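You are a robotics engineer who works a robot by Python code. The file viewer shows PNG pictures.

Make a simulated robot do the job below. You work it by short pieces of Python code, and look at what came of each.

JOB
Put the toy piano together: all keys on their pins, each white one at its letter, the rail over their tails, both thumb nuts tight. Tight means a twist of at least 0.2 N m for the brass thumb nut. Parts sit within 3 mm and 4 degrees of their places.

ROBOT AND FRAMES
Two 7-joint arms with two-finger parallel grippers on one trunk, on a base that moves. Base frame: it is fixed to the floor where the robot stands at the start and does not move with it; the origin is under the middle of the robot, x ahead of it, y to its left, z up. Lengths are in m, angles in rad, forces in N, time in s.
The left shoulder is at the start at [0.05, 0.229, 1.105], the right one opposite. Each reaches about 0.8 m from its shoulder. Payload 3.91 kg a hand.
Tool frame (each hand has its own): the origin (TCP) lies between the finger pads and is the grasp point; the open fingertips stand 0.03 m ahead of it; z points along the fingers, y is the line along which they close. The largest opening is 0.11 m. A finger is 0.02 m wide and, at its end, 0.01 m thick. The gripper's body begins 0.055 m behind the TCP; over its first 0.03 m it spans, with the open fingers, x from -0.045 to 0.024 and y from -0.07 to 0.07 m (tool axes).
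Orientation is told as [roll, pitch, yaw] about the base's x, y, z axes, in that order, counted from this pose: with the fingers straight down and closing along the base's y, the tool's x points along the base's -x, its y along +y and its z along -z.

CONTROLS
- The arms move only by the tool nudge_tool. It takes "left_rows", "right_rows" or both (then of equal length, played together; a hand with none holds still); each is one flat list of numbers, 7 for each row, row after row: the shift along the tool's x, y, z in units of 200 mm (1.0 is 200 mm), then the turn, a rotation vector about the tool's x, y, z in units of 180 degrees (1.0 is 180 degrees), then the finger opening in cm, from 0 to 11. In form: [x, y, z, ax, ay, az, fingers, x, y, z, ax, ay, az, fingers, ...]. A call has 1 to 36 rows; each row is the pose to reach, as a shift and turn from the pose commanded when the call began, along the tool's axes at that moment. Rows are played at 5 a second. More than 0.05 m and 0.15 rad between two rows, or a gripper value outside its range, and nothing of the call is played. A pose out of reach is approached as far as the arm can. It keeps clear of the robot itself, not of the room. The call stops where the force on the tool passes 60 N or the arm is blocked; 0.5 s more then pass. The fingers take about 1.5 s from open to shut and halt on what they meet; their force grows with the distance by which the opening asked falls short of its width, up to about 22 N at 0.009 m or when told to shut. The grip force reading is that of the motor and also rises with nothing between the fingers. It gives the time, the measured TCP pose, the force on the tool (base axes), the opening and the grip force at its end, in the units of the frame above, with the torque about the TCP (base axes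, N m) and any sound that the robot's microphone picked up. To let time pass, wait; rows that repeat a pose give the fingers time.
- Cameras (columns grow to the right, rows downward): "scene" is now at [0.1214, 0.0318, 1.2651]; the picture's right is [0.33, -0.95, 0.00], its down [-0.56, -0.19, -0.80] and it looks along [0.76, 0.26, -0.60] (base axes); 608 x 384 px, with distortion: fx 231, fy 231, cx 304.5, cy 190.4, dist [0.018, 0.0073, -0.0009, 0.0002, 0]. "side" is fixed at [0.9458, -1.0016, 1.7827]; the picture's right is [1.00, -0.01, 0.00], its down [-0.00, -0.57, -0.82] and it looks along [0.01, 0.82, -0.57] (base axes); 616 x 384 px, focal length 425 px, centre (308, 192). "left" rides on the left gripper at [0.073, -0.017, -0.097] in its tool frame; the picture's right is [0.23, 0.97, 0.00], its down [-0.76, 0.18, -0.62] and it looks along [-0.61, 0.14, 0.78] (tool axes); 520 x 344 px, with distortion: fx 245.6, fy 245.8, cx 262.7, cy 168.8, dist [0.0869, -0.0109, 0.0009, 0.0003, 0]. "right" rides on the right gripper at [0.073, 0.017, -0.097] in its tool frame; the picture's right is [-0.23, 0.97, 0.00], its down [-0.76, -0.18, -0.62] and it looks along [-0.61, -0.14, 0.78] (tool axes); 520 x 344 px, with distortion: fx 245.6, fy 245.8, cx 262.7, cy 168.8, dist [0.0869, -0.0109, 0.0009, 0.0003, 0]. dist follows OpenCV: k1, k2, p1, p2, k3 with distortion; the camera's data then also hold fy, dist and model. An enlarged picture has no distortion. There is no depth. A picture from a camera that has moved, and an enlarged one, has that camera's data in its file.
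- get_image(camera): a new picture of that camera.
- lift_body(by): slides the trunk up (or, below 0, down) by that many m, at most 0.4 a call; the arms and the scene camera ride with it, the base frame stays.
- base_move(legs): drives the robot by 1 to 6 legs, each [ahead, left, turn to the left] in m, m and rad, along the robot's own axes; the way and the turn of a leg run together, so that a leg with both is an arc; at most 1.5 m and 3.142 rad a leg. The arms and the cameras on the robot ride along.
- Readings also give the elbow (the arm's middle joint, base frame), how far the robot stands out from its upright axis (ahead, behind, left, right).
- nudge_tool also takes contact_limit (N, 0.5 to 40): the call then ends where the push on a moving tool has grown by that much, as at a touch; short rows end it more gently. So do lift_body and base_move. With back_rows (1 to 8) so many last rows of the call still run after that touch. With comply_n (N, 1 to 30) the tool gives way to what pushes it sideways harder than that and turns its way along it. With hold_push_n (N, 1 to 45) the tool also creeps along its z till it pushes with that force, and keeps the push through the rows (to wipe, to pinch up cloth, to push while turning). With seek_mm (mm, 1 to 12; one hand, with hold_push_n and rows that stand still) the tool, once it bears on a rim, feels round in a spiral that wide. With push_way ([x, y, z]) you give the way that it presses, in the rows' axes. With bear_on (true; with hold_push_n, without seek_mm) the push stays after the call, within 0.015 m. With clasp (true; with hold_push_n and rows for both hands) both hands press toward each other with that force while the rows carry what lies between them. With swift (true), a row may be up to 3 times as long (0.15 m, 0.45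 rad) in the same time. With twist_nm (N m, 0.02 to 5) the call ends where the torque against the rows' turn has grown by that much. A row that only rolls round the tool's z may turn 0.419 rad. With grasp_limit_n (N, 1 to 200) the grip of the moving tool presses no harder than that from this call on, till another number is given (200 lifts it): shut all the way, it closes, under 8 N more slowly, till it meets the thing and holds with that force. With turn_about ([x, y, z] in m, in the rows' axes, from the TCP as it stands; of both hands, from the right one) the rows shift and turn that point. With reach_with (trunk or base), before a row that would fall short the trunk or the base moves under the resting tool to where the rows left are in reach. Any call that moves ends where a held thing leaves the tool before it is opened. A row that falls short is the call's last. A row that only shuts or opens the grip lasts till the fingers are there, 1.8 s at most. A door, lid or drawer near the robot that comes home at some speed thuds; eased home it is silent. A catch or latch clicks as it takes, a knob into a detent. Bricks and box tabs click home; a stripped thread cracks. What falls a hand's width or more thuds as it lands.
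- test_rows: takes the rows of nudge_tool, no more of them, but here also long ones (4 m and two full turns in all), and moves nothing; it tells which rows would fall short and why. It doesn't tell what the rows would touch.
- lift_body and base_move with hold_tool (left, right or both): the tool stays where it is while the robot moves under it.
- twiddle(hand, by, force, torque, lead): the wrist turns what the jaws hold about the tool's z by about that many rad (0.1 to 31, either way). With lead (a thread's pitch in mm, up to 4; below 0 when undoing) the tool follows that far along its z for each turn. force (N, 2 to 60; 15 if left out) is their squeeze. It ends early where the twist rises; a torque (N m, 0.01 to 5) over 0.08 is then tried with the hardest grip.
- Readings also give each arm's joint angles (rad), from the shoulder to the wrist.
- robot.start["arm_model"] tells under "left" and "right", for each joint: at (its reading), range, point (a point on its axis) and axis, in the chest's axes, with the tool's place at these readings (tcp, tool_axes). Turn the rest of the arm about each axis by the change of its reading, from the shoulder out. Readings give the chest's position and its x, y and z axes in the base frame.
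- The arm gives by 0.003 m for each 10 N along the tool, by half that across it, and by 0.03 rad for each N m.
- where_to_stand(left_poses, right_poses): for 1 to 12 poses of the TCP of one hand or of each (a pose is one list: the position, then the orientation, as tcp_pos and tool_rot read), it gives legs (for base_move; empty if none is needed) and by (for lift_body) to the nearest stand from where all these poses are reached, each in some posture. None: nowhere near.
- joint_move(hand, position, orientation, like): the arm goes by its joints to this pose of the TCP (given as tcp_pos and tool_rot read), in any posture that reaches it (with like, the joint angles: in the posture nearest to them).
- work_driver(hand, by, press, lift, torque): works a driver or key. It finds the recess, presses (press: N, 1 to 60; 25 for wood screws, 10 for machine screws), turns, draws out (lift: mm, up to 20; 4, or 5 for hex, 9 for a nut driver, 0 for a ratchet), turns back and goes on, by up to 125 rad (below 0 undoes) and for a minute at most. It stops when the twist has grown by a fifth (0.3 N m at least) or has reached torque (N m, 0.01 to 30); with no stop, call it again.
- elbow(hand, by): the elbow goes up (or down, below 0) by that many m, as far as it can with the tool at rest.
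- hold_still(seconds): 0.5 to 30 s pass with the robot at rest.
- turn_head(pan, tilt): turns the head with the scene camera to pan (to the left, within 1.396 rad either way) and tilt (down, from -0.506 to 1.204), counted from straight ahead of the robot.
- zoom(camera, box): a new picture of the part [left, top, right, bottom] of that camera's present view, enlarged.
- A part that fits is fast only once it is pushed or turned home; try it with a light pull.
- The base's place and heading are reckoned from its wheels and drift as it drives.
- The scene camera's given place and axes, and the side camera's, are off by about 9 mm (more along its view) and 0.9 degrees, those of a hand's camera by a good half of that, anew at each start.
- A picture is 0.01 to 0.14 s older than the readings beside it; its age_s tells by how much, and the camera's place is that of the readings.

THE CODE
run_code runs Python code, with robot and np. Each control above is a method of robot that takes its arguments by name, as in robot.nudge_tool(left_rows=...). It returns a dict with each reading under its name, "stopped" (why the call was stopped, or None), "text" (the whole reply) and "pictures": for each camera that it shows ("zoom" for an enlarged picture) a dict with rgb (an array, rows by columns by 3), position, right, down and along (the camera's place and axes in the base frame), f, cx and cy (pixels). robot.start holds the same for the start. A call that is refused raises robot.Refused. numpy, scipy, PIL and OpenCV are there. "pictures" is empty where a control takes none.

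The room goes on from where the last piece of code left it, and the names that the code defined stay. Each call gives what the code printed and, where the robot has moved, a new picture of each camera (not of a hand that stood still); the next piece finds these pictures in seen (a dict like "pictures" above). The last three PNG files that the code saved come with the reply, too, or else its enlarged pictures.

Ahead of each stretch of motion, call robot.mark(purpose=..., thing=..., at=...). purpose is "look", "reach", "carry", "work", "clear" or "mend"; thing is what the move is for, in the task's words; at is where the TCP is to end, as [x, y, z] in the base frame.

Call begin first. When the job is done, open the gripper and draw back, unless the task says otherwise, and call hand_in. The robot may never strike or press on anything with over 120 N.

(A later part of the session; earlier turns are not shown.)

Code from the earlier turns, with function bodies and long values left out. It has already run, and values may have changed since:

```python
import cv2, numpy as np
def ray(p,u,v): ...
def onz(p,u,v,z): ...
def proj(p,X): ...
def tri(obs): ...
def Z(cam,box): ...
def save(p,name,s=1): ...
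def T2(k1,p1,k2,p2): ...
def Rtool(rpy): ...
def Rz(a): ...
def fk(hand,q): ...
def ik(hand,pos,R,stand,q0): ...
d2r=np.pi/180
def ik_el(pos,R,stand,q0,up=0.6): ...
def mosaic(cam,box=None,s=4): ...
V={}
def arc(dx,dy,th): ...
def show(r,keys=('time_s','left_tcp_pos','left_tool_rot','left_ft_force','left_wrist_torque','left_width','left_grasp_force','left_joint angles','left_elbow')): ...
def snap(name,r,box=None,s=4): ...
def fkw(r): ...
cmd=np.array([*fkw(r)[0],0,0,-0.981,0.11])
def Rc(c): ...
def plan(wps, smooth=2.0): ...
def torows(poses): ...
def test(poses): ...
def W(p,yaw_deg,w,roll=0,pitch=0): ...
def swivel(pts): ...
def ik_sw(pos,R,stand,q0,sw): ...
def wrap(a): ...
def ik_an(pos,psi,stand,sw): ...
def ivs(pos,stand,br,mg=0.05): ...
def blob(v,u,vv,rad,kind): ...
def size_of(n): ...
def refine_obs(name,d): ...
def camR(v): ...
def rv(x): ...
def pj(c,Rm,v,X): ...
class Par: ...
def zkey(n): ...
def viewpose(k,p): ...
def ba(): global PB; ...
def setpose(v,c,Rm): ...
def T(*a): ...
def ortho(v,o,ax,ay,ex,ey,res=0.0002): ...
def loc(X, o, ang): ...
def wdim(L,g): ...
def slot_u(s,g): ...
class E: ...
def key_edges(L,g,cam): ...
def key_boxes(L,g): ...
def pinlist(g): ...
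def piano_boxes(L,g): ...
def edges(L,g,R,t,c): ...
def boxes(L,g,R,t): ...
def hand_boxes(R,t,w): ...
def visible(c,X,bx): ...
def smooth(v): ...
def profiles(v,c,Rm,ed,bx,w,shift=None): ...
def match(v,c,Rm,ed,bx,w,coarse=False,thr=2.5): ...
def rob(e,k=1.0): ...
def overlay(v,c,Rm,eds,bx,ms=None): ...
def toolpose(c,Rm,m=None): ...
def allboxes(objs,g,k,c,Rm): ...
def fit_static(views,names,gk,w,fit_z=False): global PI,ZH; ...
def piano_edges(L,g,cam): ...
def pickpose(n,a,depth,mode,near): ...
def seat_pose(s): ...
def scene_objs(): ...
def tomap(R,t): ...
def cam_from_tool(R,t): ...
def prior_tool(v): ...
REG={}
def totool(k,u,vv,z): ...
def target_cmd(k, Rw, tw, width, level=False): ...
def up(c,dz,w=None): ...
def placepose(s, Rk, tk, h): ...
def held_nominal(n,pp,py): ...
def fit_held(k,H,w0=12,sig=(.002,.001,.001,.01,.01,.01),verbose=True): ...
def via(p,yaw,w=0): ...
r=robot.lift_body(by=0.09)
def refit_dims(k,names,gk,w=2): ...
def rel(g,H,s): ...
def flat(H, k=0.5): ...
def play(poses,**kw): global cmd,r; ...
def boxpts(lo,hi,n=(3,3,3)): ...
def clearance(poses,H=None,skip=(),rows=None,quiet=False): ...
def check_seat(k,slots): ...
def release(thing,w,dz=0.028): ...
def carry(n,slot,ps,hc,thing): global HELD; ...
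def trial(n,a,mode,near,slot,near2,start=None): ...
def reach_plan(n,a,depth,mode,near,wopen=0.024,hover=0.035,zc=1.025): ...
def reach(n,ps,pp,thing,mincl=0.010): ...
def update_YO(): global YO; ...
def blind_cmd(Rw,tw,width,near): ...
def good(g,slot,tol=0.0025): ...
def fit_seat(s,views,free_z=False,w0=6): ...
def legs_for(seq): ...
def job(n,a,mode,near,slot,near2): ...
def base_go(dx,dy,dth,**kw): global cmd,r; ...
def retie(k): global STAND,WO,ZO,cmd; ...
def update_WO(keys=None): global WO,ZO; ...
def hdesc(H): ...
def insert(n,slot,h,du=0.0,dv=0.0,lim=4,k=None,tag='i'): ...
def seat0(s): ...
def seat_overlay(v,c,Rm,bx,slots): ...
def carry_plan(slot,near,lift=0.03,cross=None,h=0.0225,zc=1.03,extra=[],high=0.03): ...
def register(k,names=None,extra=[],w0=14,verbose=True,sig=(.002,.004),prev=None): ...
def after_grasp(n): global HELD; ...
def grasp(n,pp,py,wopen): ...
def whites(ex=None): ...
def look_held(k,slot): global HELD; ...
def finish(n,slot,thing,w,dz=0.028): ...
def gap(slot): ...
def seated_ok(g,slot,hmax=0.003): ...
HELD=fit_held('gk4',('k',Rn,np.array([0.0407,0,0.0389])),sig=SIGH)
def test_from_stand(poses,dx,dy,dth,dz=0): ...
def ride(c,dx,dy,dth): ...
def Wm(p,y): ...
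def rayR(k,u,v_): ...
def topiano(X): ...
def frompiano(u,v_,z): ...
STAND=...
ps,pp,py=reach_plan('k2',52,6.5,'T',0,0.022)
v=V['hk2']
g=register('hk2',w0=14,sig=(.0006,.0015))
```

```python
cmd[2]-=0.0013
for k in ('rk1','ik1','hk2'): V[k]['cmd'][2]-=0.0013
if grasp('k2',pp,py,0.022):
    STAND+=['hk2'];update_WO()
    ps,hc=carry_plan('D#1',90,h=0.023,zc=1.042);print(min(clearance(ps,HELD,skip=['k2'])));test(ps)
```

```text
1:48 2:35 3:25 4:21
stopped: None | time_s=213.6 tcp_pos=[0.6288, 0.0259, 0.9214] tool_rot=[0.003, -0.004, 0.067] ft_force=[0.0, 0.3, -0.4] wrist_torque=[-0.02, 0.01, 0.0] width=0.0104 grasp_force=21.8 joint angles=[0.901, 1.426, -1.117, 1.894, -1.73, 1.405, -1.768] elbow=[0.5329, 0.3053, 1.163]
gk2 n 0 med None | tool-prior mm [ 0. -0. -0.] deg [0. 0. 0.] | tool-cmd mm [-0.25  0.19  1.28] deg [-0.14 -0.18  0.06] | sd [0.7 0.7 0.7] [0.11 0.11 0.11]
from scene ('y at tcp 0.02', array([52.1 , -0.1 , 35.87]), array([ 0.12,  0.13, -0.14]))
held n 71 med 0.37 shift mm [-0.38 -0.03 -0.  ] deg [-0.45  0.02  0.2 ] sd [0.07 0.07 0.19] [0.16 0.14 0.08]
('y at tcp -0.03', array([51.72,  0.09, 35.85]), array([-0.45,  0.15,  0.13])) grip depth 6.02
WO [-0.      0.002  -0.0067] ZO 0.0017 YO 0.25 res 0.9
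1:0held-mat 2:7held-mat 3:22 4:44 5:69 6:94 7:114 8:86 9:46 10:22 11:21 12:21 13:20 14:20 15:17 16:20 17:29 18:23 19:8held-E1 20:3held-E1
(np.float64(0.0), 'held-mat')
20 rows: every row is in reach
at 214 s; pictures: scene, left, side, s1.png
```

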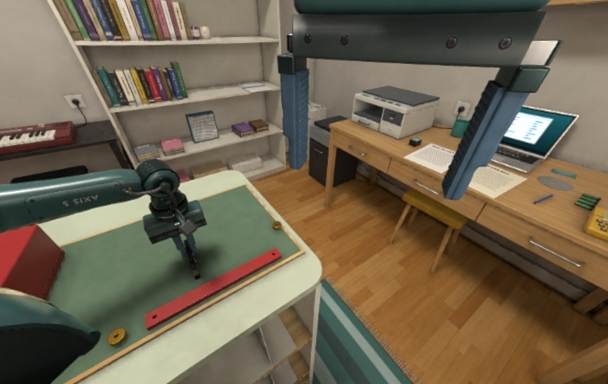

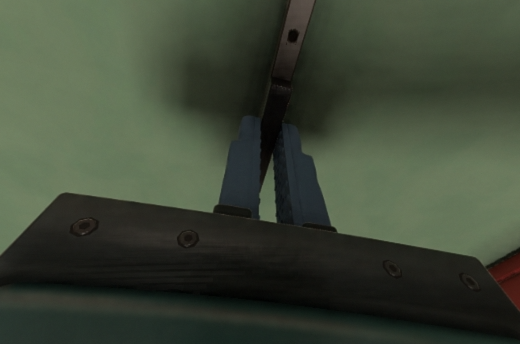

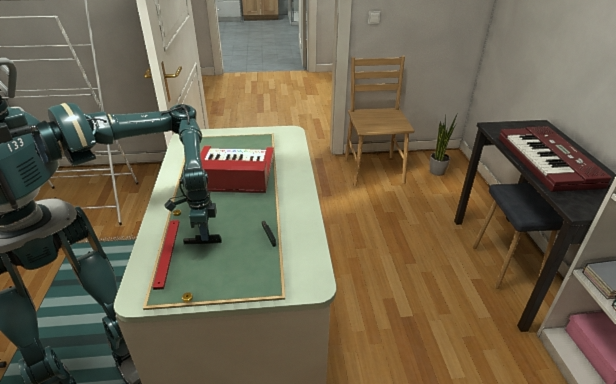

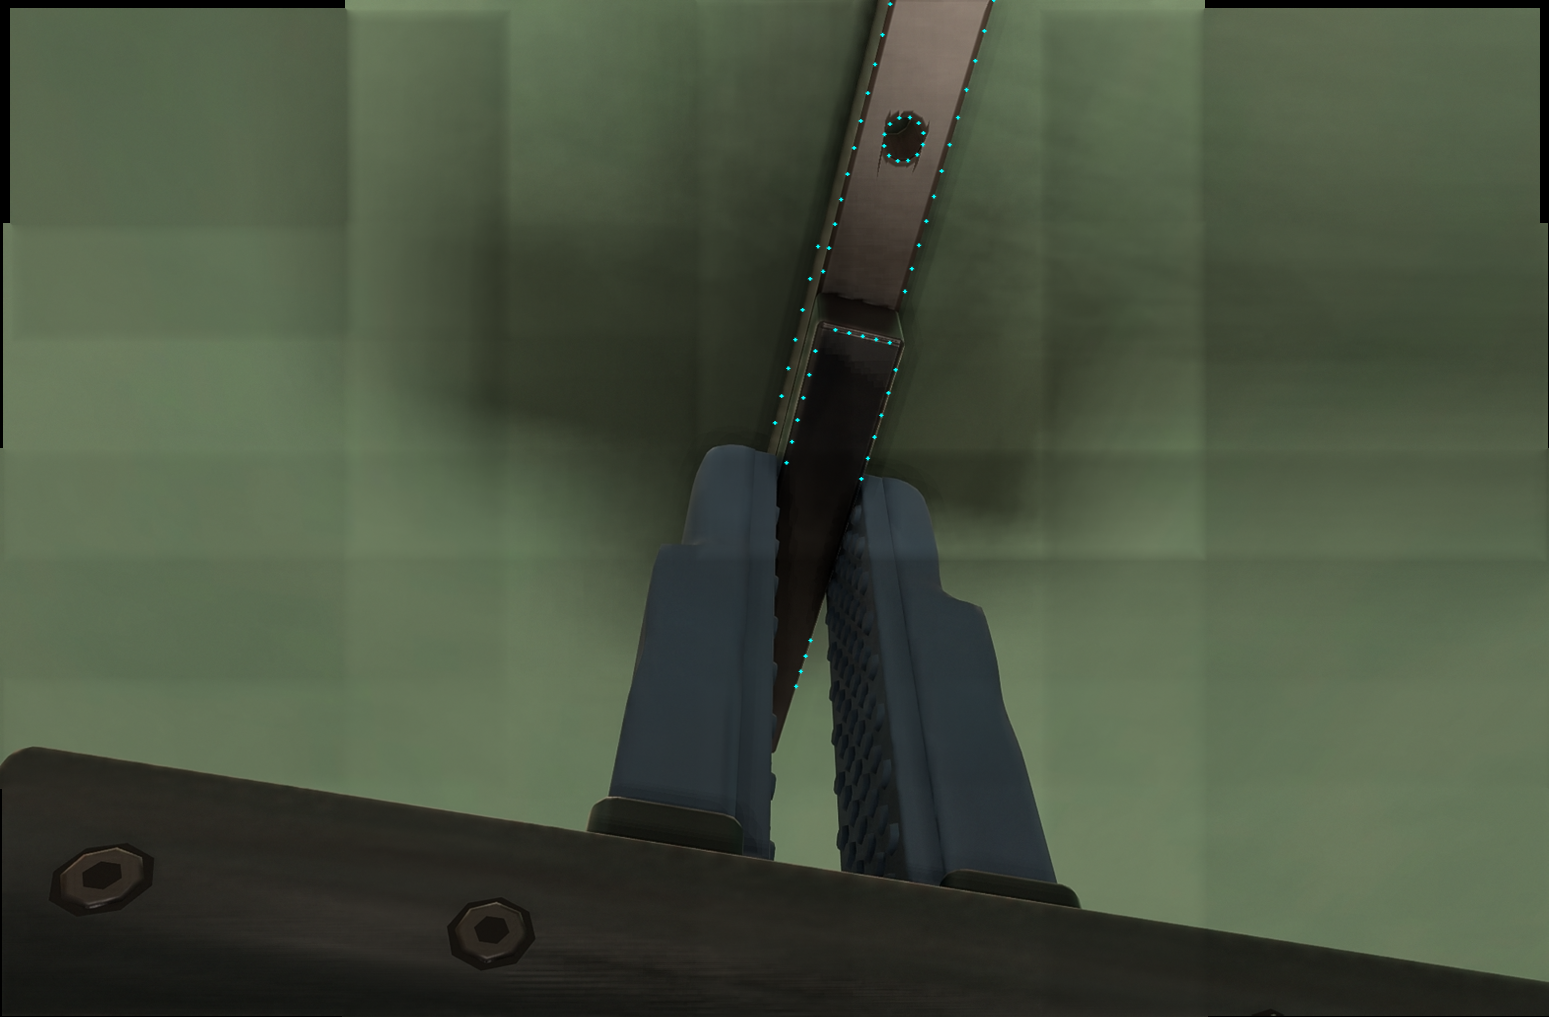

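```python
g=carry('k2','D#1',ps,hc,'black key');print(good(g,'D#1'))
fit_seat('D1',['pk2']);fit_seat('E1',['pk2']);du=gap('D#1');print(du)
```

```text
stopped: None | time_s=218.0 tcp_pos=[0.7195, 0.464, 0.9616] tool_rot=[-0.011, -0.007, 1.542] ft_force=[-0.7, -0.4, -0.8] wrist_torque=[0.03, 0.04, 0.03] width=0.0103 grasp_force=21.9 joint angles=[1.124, 1.939, -1.618, 1.014, -1.182, 1.26, -1.742] elbow=[0.4329, 0.403, 1.234]
held n 75 med 0.35 shift mm [ 0.02 -0.09 -0.09] deg [0.12 0.03 0.07] sd [0.07 0.07 0.19] [0.14 0.14 0.08]
pk2 n 689 med 0.39 | tool-prior mm [-0.54 -0.31 -0.32] deg [-0.09  0.23  0.35] | tool-cmd mm [ 0.27 -0.03  1.29] deg [0.15 0.09 0.41] | sd [0.05 0.05 0.03] [0.02 0.02 0.01]
key vs seat: hole mm [ 0.37  0.05 22.54] front pin [ 0.25  0.05 22.72] deg [ 0.12 -0.02  0.09]
('y at tcp -0.12', array([51.74,  0.07, 35.73]), array([-0.33,  0.18,  0.2 ]))
True
D1 n 61 med 0.15 hole u,v [ 0.12 -0.29] front u 0.05
E1 n 47 med 0.08 hole u,v [-0.56 -0.42] front u -0.37
neighbours ['D1', 'E1'] u at tail [ 0.12 -0.56] u at front [ 0.06 -0.41] v [-0.29 -0.42]
-0.00019652748007864396
at 218 s; pictures: scene, left, side, s1.png
```

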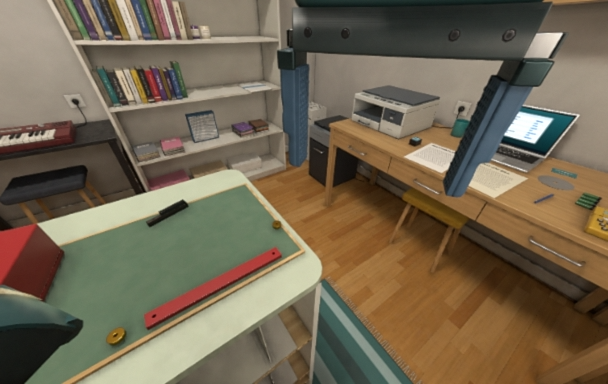

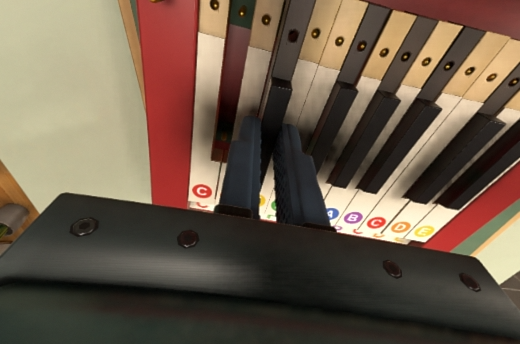

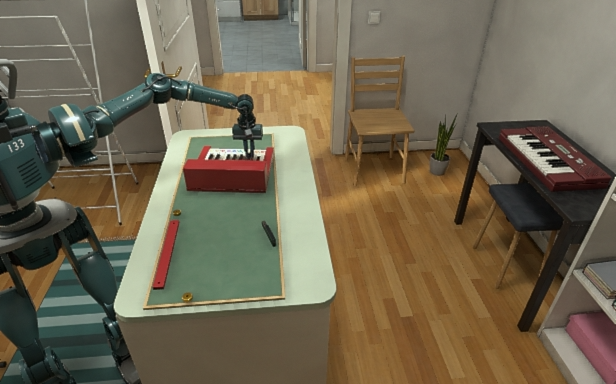

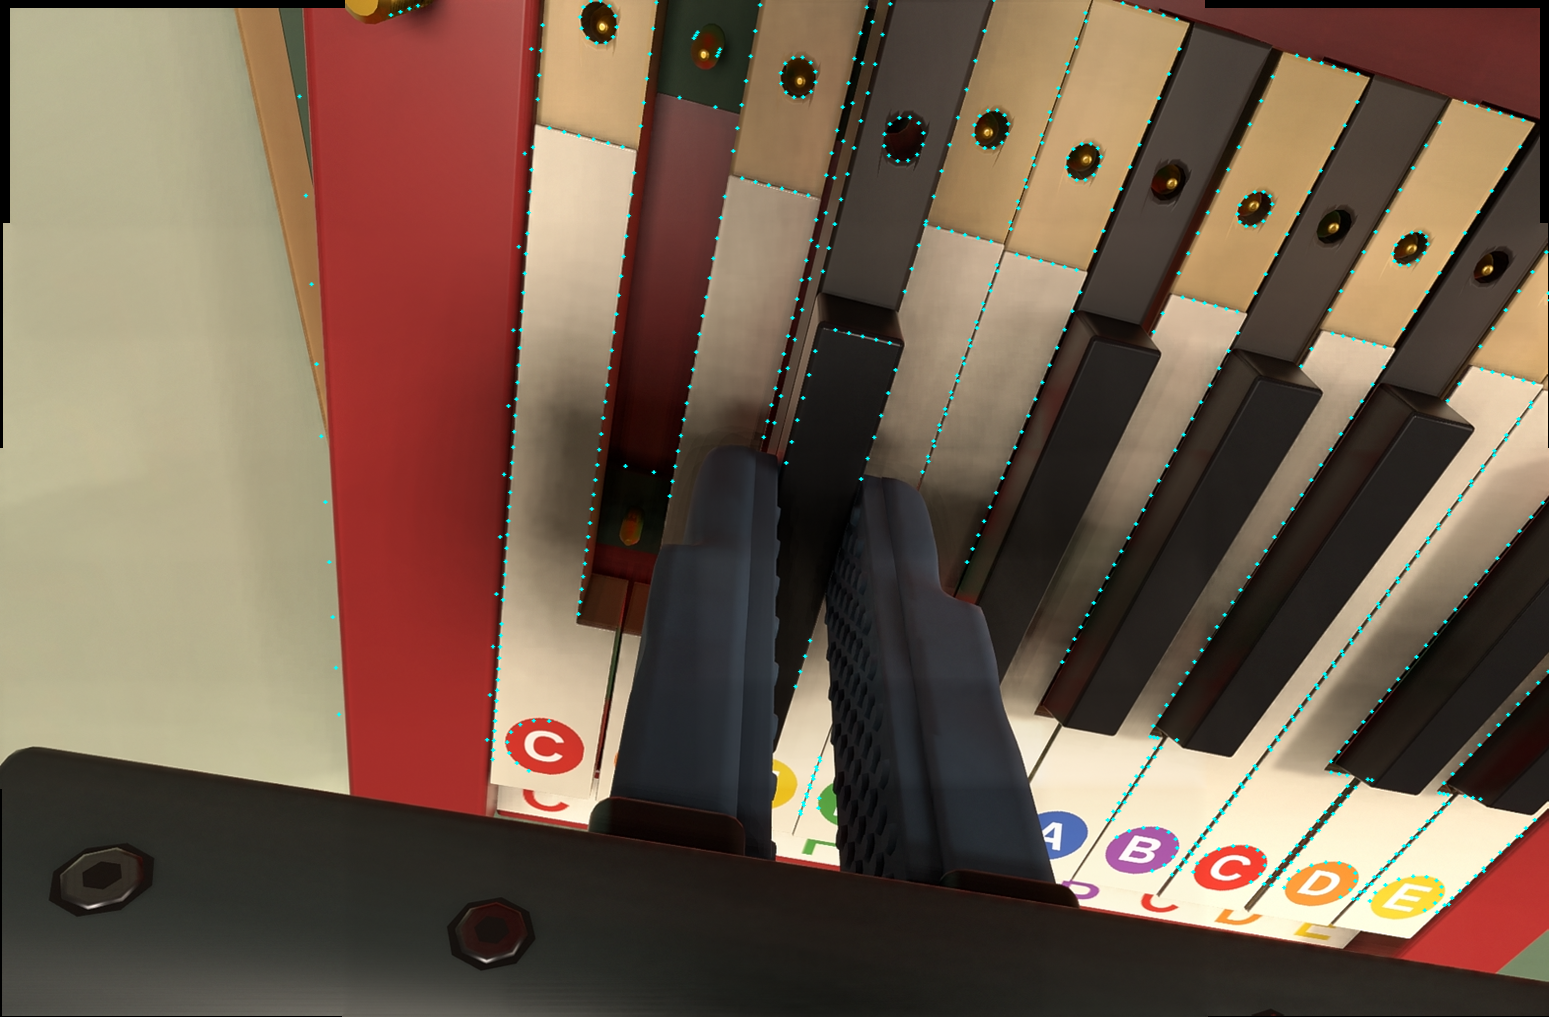

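```python
g=insert('k2','D#1',0.0019,du=-0.0002,dv=-0.0002)
ok=seated_ok(g,'D#1',0.004);print(ok)
```

```text
stopped: None | time_s=219.8 tcp_pos=[0.72, 0.464, 0.9424] tool_rot=[-0.008, -0.005, 1.542] ft_force=[-0.4, 0.1, -0.5] wrist_torque=[0.0, -0.03, -0.03] width=0.0103 grasp_force=21.2 joint angles=[1.138, 1.916, -1.693, 1.002, -1.147, 1.206, -1.754] elbow=[0.4382, 0.4002, 1.2296]
held n 75 med 0.42 shift mm [ 0.01 -0.05 -0.08] deg [0.22 0.03 0.06] sd [0.06 0.06 0.19] [0.14 0.14 0.08]
ik2 n 525 med 0.3 | tool-prior mm [-0.28 -0.24  0.88] deg [-0.02  0.05  0.23] | tool-cmd mm [ 0.1  -0.14  2.47] deg [0.24 0.04 0.47] | sd [0.04 0.05 0.03] [0.02 0.02 0.01]
key vs seat: hole mm [-0.28 -0.26  3.  ] front pin [-0.38 -0.26  3.13] deg [ 0.09 -0.04  0.07]
('y at tcp -0.17', array([51.75,  0.07, 35.62]), array([-0.11,  0.21,  0.27]))
True
at 220 s; pictures: scene, left, side, s1.png
```

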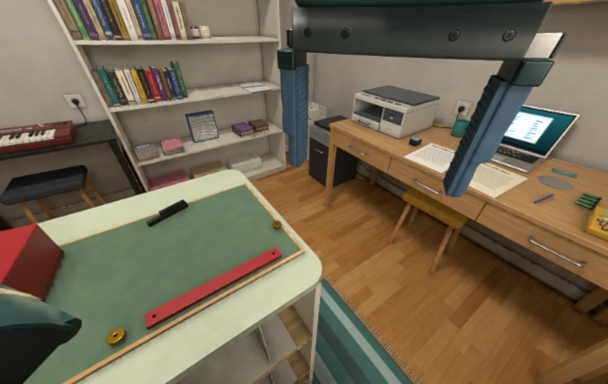

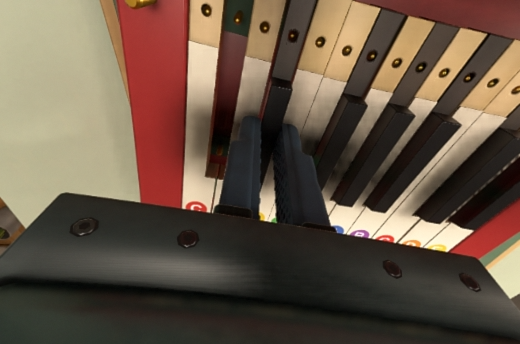

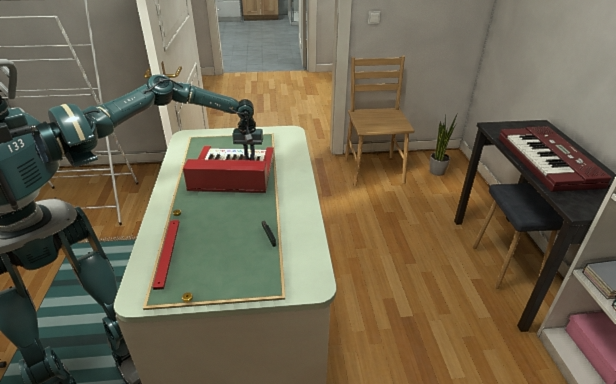

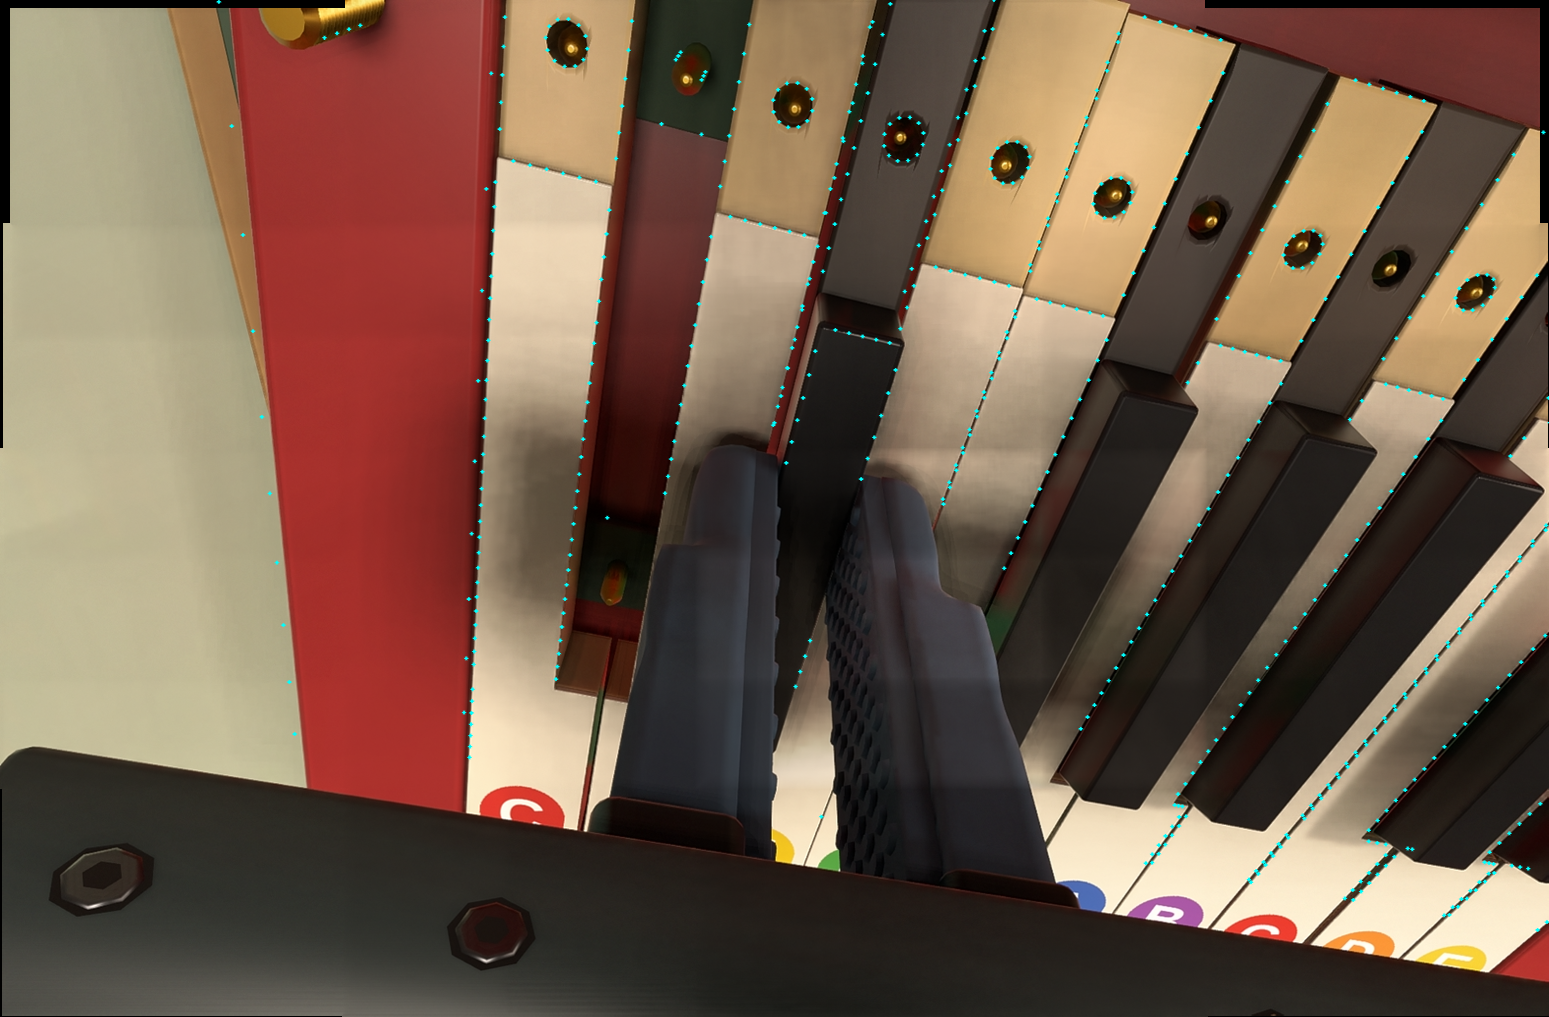

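```python
finish('k2','D#1','black key',0.0143)
ps,pp,py=reach_plan('k3',52,6.5,'H',90,0.022)
print(pp,py,len(ps));clearance(ps);t=test(ps)
print(r['text'])
print([ (j['range']) for j in robot.start['arm_model']['left']['joints']] if 'joints' in robot.start['arm_model']['left'] else robot.start['arm_model']['left'])
```

```text
stopped: None | time_s=221.0 tcp_pos=[0.7189, 0.4638, 0.9712] tool_rot=[-0.006, -0.001, 1.54] ft_force=[-0.2, -0.5, -0.2] wrist_torque=[0.0, -0.01, -0.02] width=0.0145 grasp_force=0.0 joint angles=[1.175, 1.948, -1.613, 1.014, -1.22, 1.3, -1.737] elbow=[0.4324, 0.4071, 1.2307]
rk2 n 796 med 0.32 | tool-prior mm [-0.36 -0.27 -0.9 ] deg [-0.22  0.21  0.15] | tool-cmd mm [-0.32 -0.23  1.73] deg [-0.12  0.29  0.44] | sd [0.05 0.05 0.03] [0.02 0.02 0.01]
[0.8307 0.05   0.92  ] 112.74639887366699 15
1:24 2:34 3:53 4:39 5:27 6:27 7:28 8:28 9:47 10:78 11:81 12:57 13:39 14:30 15:28
15 rows: every row is in reach
time_s: 221.0
left_tcp_pos: [0.7189, 0.4638, 0.9712]
left_tool_rot: [-0.006, -0.001, 1.54]
left_ft_force: [-0.2, -0.5, -0.2]
left_wrist_torque: [0.0, -0.01, -0.02]
left_width: 0.0145
left_grasp_force: 0.0
left_joint angles: [1.175, 1.948, -1.613, 1.014, -1.22, 1.3, -1.737]
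left_elbow: [0.4324, 0.4071, 1.2307]
right_tcp_pos: [0.2793, -0.1618, 1.2888]
right_tool_rot: [0.0, -0.001, -0.846]
right_ft_force: [-0.6, -0.1, -0.4]
right_wrist_torque: [0.02, -0.03, 0.02]
right_width: 0.1099
right_grasp_force: 0.1
right_joint angles: [2.03, 0.065, -1.093, 1.609, -1.042, 2.005, -1.365]
right_elbow: [0.1063, -0.3647, 1.3419]
left joints allow a turn about the tool's z of: [1.222, -4.887]
trunk travel left (down, up): [-0.415, 0.088]
robot x, y, heading: [0.0627, 0.03, -0.844]
stands out: [0.389, 0.295, 0.835, 0.295]
chest position: [0.0643, 0.0301, 1.1976]
chest axes: [[0.6631, -0.7486, 0.0], [0.7486, 0.6631, 0.0001], [-0.0001, -0.0001, 1.0]]
head pan, tilt: [0.332, 0.639]
{'at': [0.10647, 2.25898, 0.7196, 2.03034, -0.55117, 1.81828, -2.30785], 'range': [[-1.15192, 2.96706], [-0.40143, 2.56563], [-2.56563, 2.56563], [0.03491, 2.51327], [-2.86234, 2.86234], [-2.00713, 2.00713], [-3.00197, 3.00197]], 'point': [[0.05, 0.1646, 0.0], [0.05, 0.229, 0.0], [0.0437, 0.3008, 0.0587], [0.043, 0.4601, 0.2075], [0.1105, 0.4013, 0.2475], [0.2434, 0.2549, 0.2975], [0.2434, 0.2549, 0.2425]], 'axis': [[0.0, -1.0, 0.0], [0.9943, 0.0, 0.1062], [0.0674, -0.7724, -0.6315], [0.717, 0.4777, -0.5077], [-0.6517, 0.7178, -0.2451], [0.7403, 0.6722, 0.0001], [-0.0002, 0.0001, 1.0]], 'slides': [False, False, False, False, False, False, False], 'tcp': [0.2435, 0.2549, 0.1075], 'tool_axes': [[-1.0, -0.0002, -0.0002], [-0.0002, 1.0, -0.0001], [0.0002, -0.0001, -1.0]]}
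at 221 s; pictures: scene, left, side, s3.png
```

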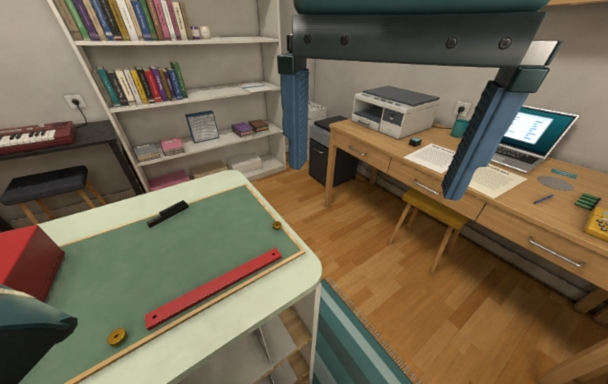

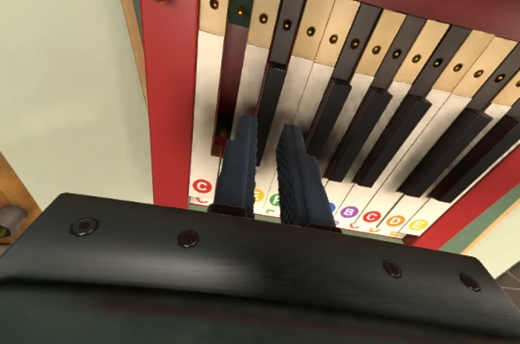

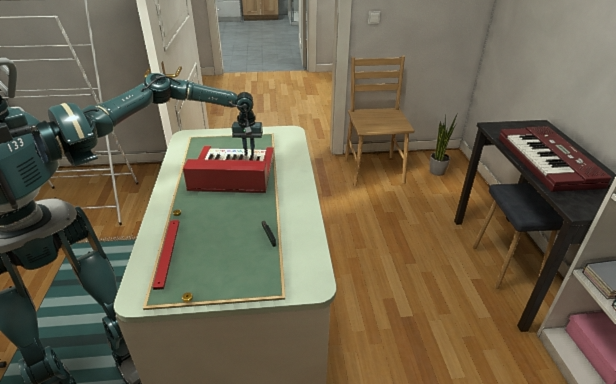

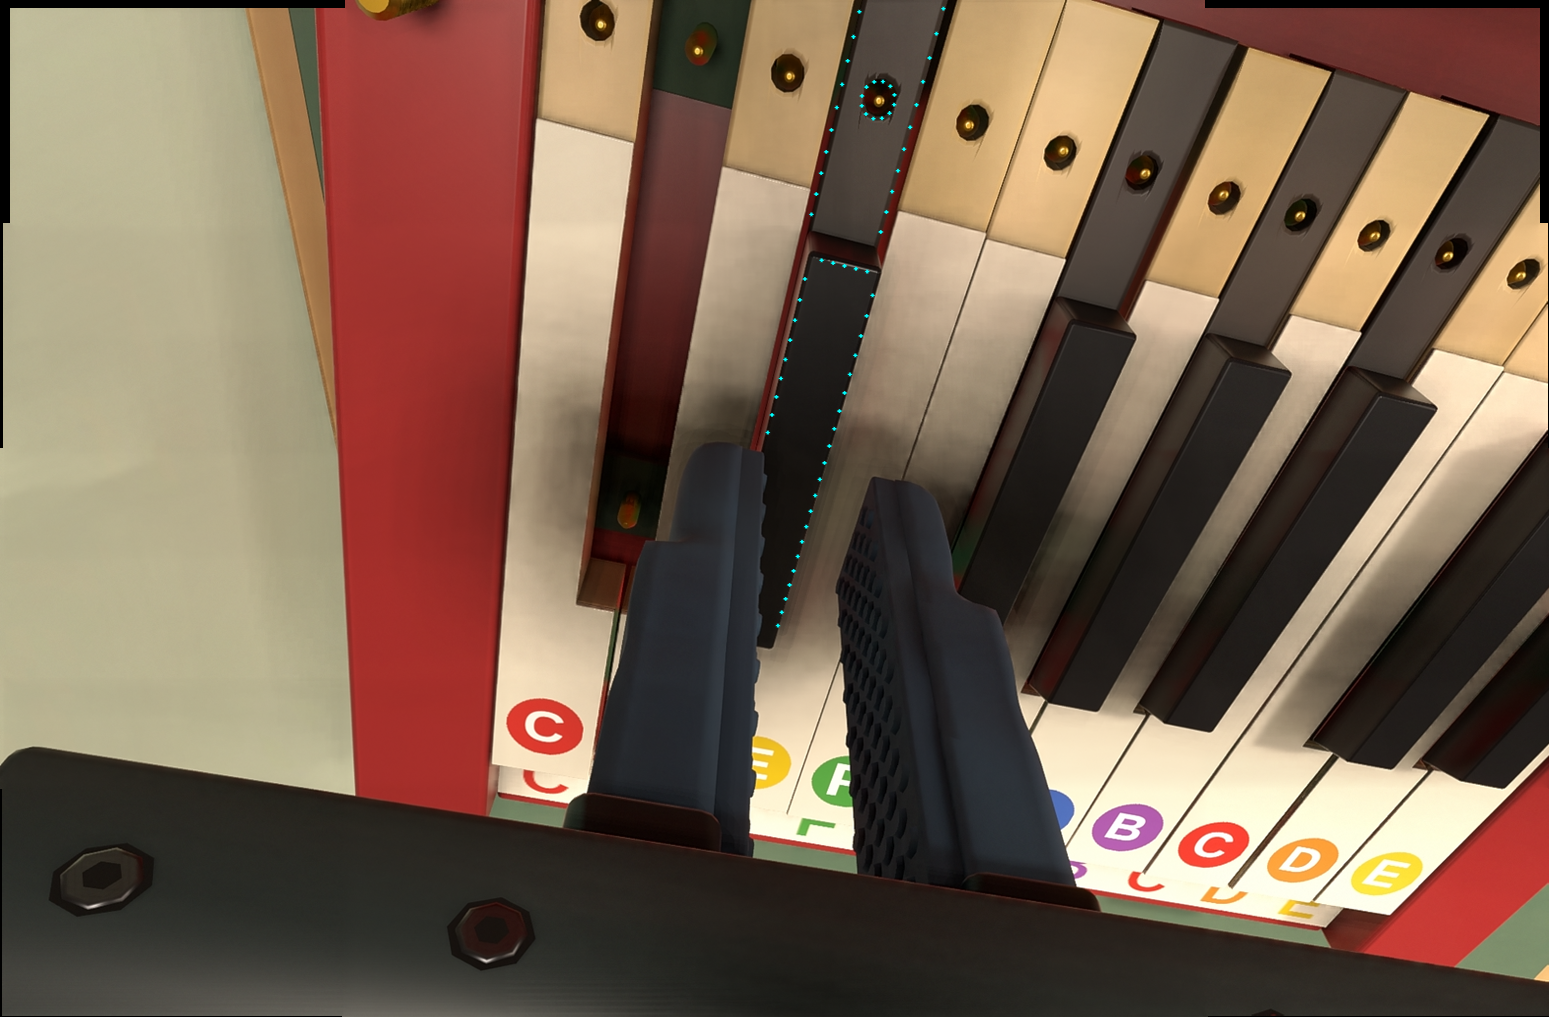

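```python
ok=reach('k3',ps,pp,'black key')
print([(k,round(V[k]['cmd'][5]/d2r)) for k in V if k[0]=='p' and 'cmd' in V[k]])
```

```text
1:24 2:34 3:53 4:39 5:27 6:27 7:28 8:28 9:47 10:78 11:81 12:57 13:39 14:30 15:28
15 rows: every row is in reach
stopped: None | time_s=224.4 tcp_pos=[0.8294, 0.0526, 0.958] tool_rot=[-0.004, -0.002, 1.964] ft_force=[0.2, -0.8, -0.1] wrist_torque=[0.0, -0.02, 0.03] width=0.0216 grasp_force=0.1 joint angles=[1.157, 1.058, -0.972, 0.859, -1.878, 1.613, -0.595] elbow=[0.5693, 0.2012, 1.1406]
hk3 n 91 med 0.31 | tool-prior mm [-0.75 -0.81 -1.06] deg [ 0.21 -0.5   0.16] | tool-cmd mm [-0.59 -1.43  3.6 ] deg [ 0.45 -0.61 -0.1 ] | sd [0.31 0.36 0.29] [0.12 0.1  0.03]
[('p1', 40), ('pG', 88), ('pEb', 88), ('pDb', 88), ('pCb', 88), ('pk6', 88), ('pB', 88), ('pA', 268), ('pk5', 268), ('pk7', 88), ('pk4', 87), ('pF', 88), ('pEa', 88), ('pCa', 88), ('pDa', 89), ('pk1', 88), ('pk2', 88)]
at 224 s; pictures: scene, left, side, s2.png
```

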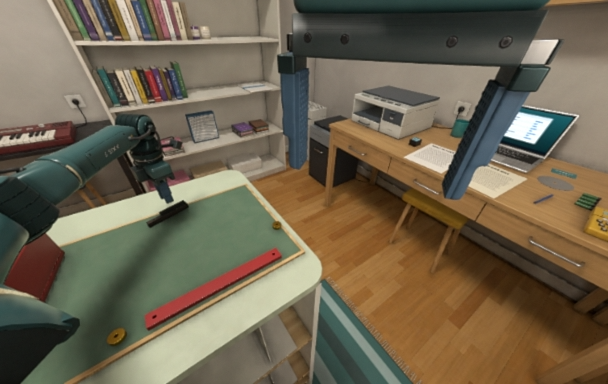

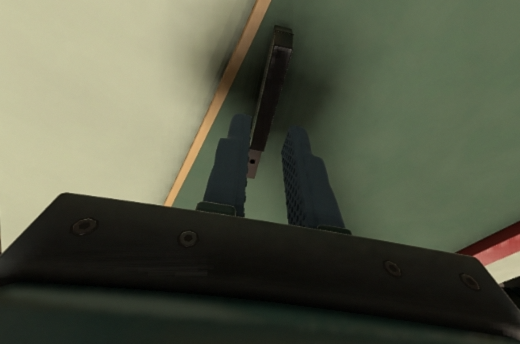

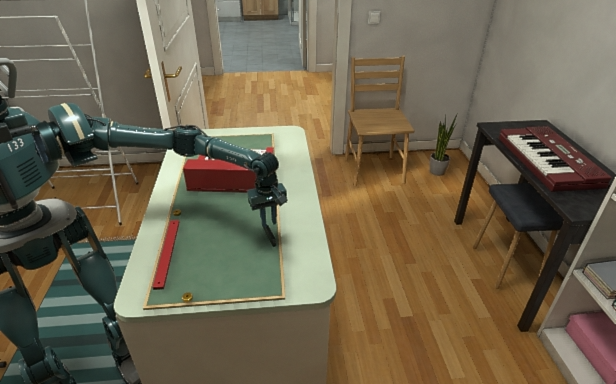

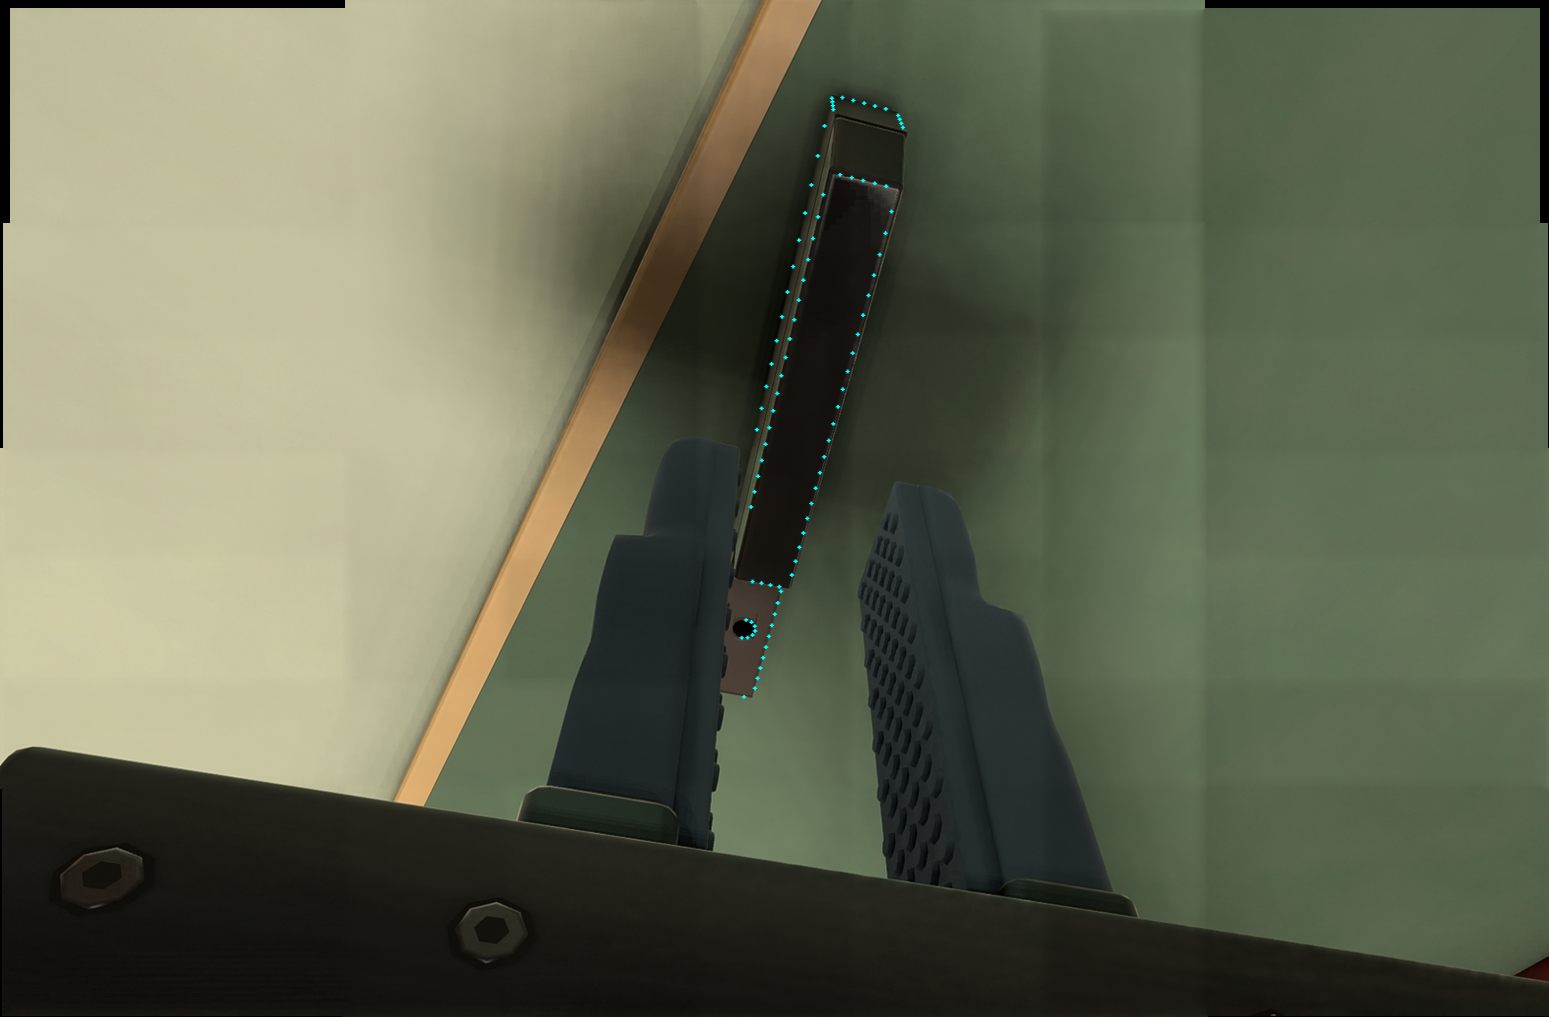

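```python
g=register('hk3',sig=(.001,.002))
if grasp('k3',pp,py,0.022):
    STAND+=['hk3'];update_WO()
    ps,hc=carry_plan('C#1',270,h=0.023,zc=1.042);print(min(clearance(ps,HELD,skip=['k3'])));test(ps)
```

```text
hk3 n 89 med 0.39 | tool-prior mm [-0.32 -0.63 -1.  ] deg [ 0.07 -0.21  0.2 ] | tool-cmd mm [-0.16 -1.25  3.66] deg [ 0.31 -0.32 -0.07] | sd [0.28 0.27 0.23] [0.09 0.09 0.04]
1:49 2:34 3:23 4:19
stopped: None | time_s=226.0 tcp_pos=[0.8302, 0.0549, 0.92] tool_rot=[0.004, 0.003, 1.974] ft_force=[0.0, -0.2, 0.6] wrist_torque=[-0.01, 0.0, 0.02] width=0.0108 grasp_force=22.0 joint angles=[1.089, 1.037, -0.976, 0.815, -1.859, 1.531, -0.609] elbow=[0.5639, 0.1961, 1.1273]
gk3 n 0 med None | tool-prior mm [ 0.  0. -0.] deg [0. 0. 0.] | tool-cmd mm [-0.17 -0.88  3.66] deg [ 0.26 -0.25 -0.07] | sd [0.7 0.7 0.7] [0.11 0.11 0.11]
from scene ('y at tcp 0.08', array([-51.67,   0.09,  35.48]), array([ 0.08, -0.02, -0.01]))
held n 49 med 0.28 shift mm [ 0.12  0.1  -0.  ] deg [ 0.04 -0.03  0.3 ] sd [0.08 0.08 0.2 ] [0.15 0.13 0.16]
('y at tcp 0.10', array([-51.55,  -0.17,  35.45]), array([ 0.04, -0.05,  0.29])) grip depth 6.5
WO [-0.0002  0.0021 -0.007 ] ZO 0.0018 YO 0.27 res 1.08
1:0held-mat 2:4held-mat 3:19 4:42 5:67 6:93 7:114 8:107 9:95 10:84 11:74 12:59 13:40 14:24 15:22 16:22 17:21 18:21 19:21 20:21 21:20 22:20 23:21 24:26 25:30 26:20 27:8held-C1 28:3held-C1
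(np.float64(0.0), 'held-mat')
28 rows: every row is in reach
at 226 s; pictures: scene, left, side, s1.png
```

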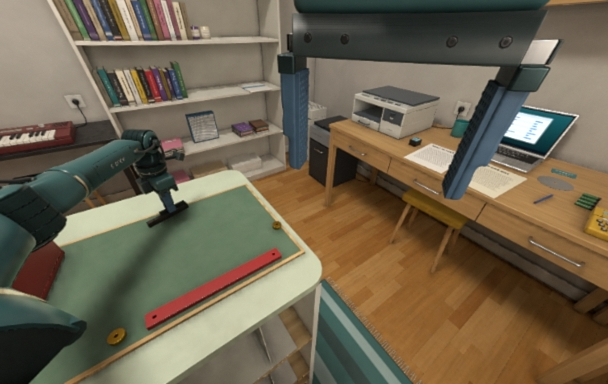

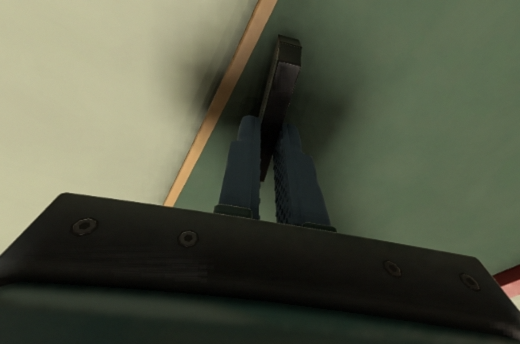

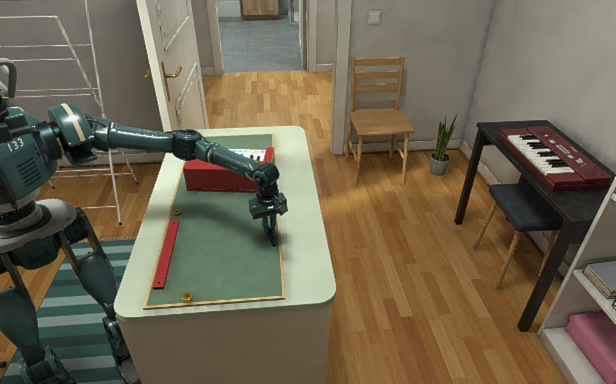

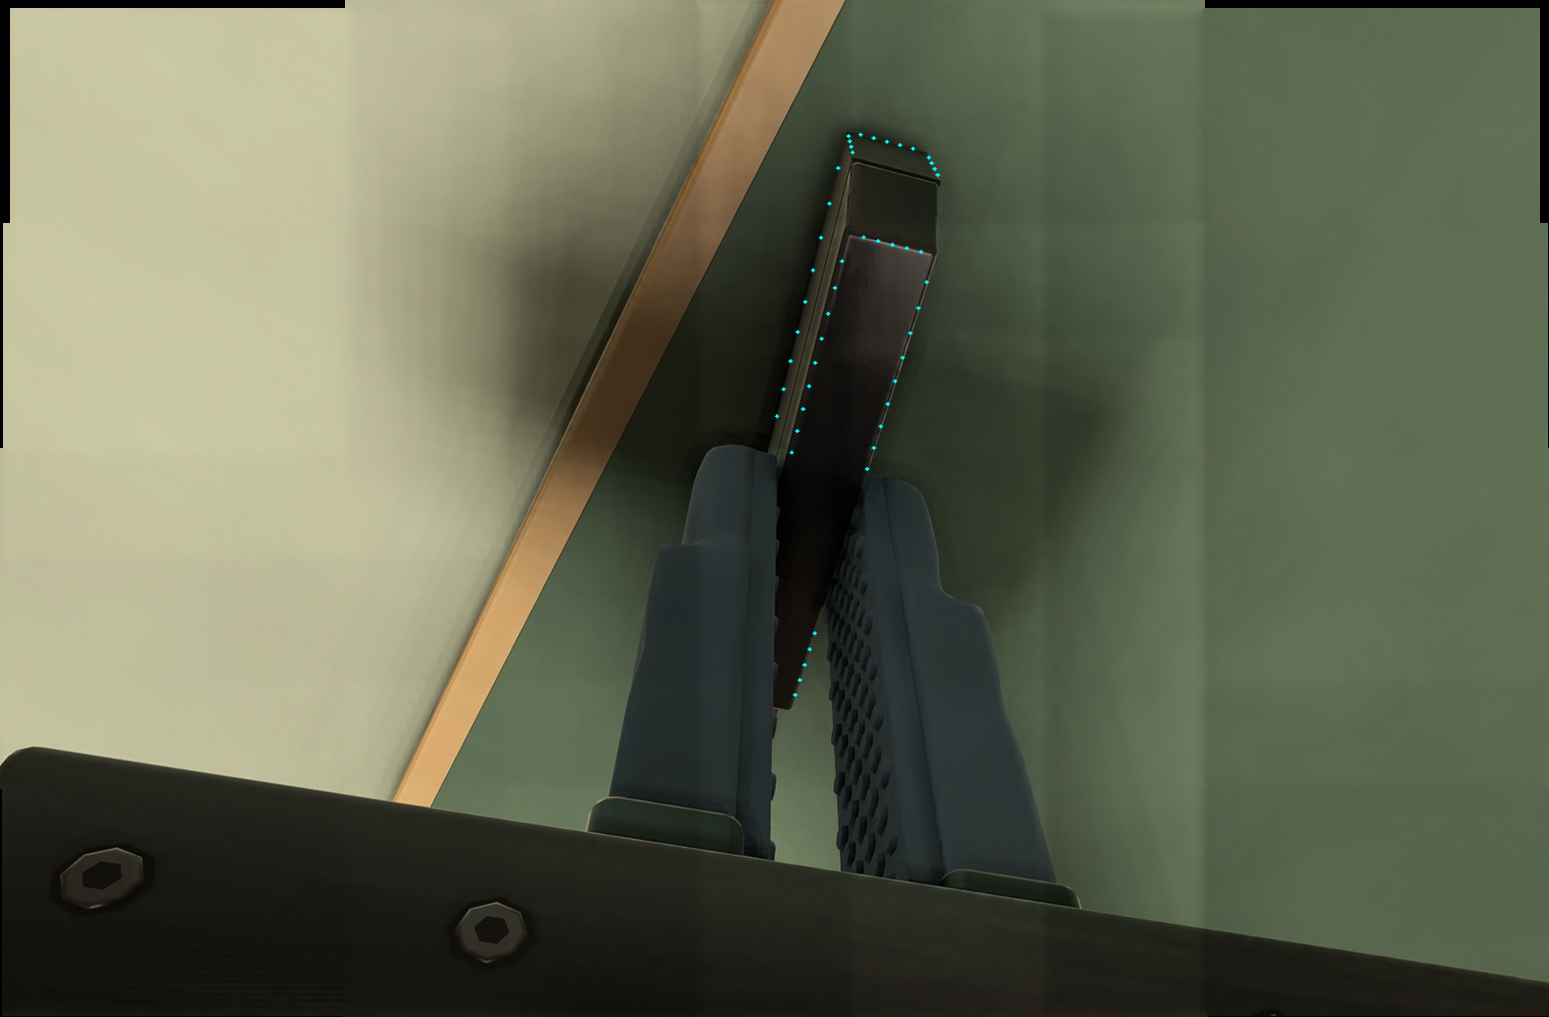

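```python
g=carry('k3','C#1',ps,hc,'black key');print(good(g,'C#1'))
fit_seat('C1',['pk3','pk2']);fit_seat('D1',['pk3','pk2']);du=gap('C#1');print(du)
```

```text
stopped: None | time_s=232.1 tcp_pos=[0.7458, 0.4643, 0.9614] tool_rot=[0.004, 0.0, -1.604] ft_force=[0.4, 0.6, 0.2] wrist_torque=[-0.02, 0.01, 0.03] width=0.0107 grasp_force=22.4 joint angles=[1.103, 1.817, -1.593, 0.813, -1.15, 1.307, 1.323] elbow=[0.4644, 0.3832, 1.2226]
held n 56 med 0.44 shift mm [ 0.1  -0.06 -0.05] deg [ 0.09  0.03 -0.05] sd [0.06 0.08 0.2 ] [0.15 0.12 0.14]
pk3 n 426 med 0.39 | tool-prior mm [0.04 0.3  0.03] deg [-0.38  0.04  0.35] | tool-cmd mm [-0.2   0.72  2.47] deg [-0.47 -0.17  0.01] | sd [0.06 0.07 0.05] [0.02 0.02 0.01]
key vs seat: hole mm [-0.35  0.52 24.08] front pin [-0.05  0.52 23.44] deg [-0.44 -0.1  -0.21]
('y at tcp 0.04', array([-51.45,  -0.18,  35.42]), array([ 0.13, -0.03,  0.25]))
True
C1 n 134 med 0.23 hole u,v [ 0.16 -0.38] front u 0.07
D1 n 109 med 0.26 hole u,v [ 0.13 -0.31] front u -0.01
neighbours ['C1', 'D1'] u at tail [0.16 0.13] u at front [0.09 0.02] v [-0.38 -0.31]
9.900145191132773e-05
at 232 s; pictures: scene, left, side, s1.png
```

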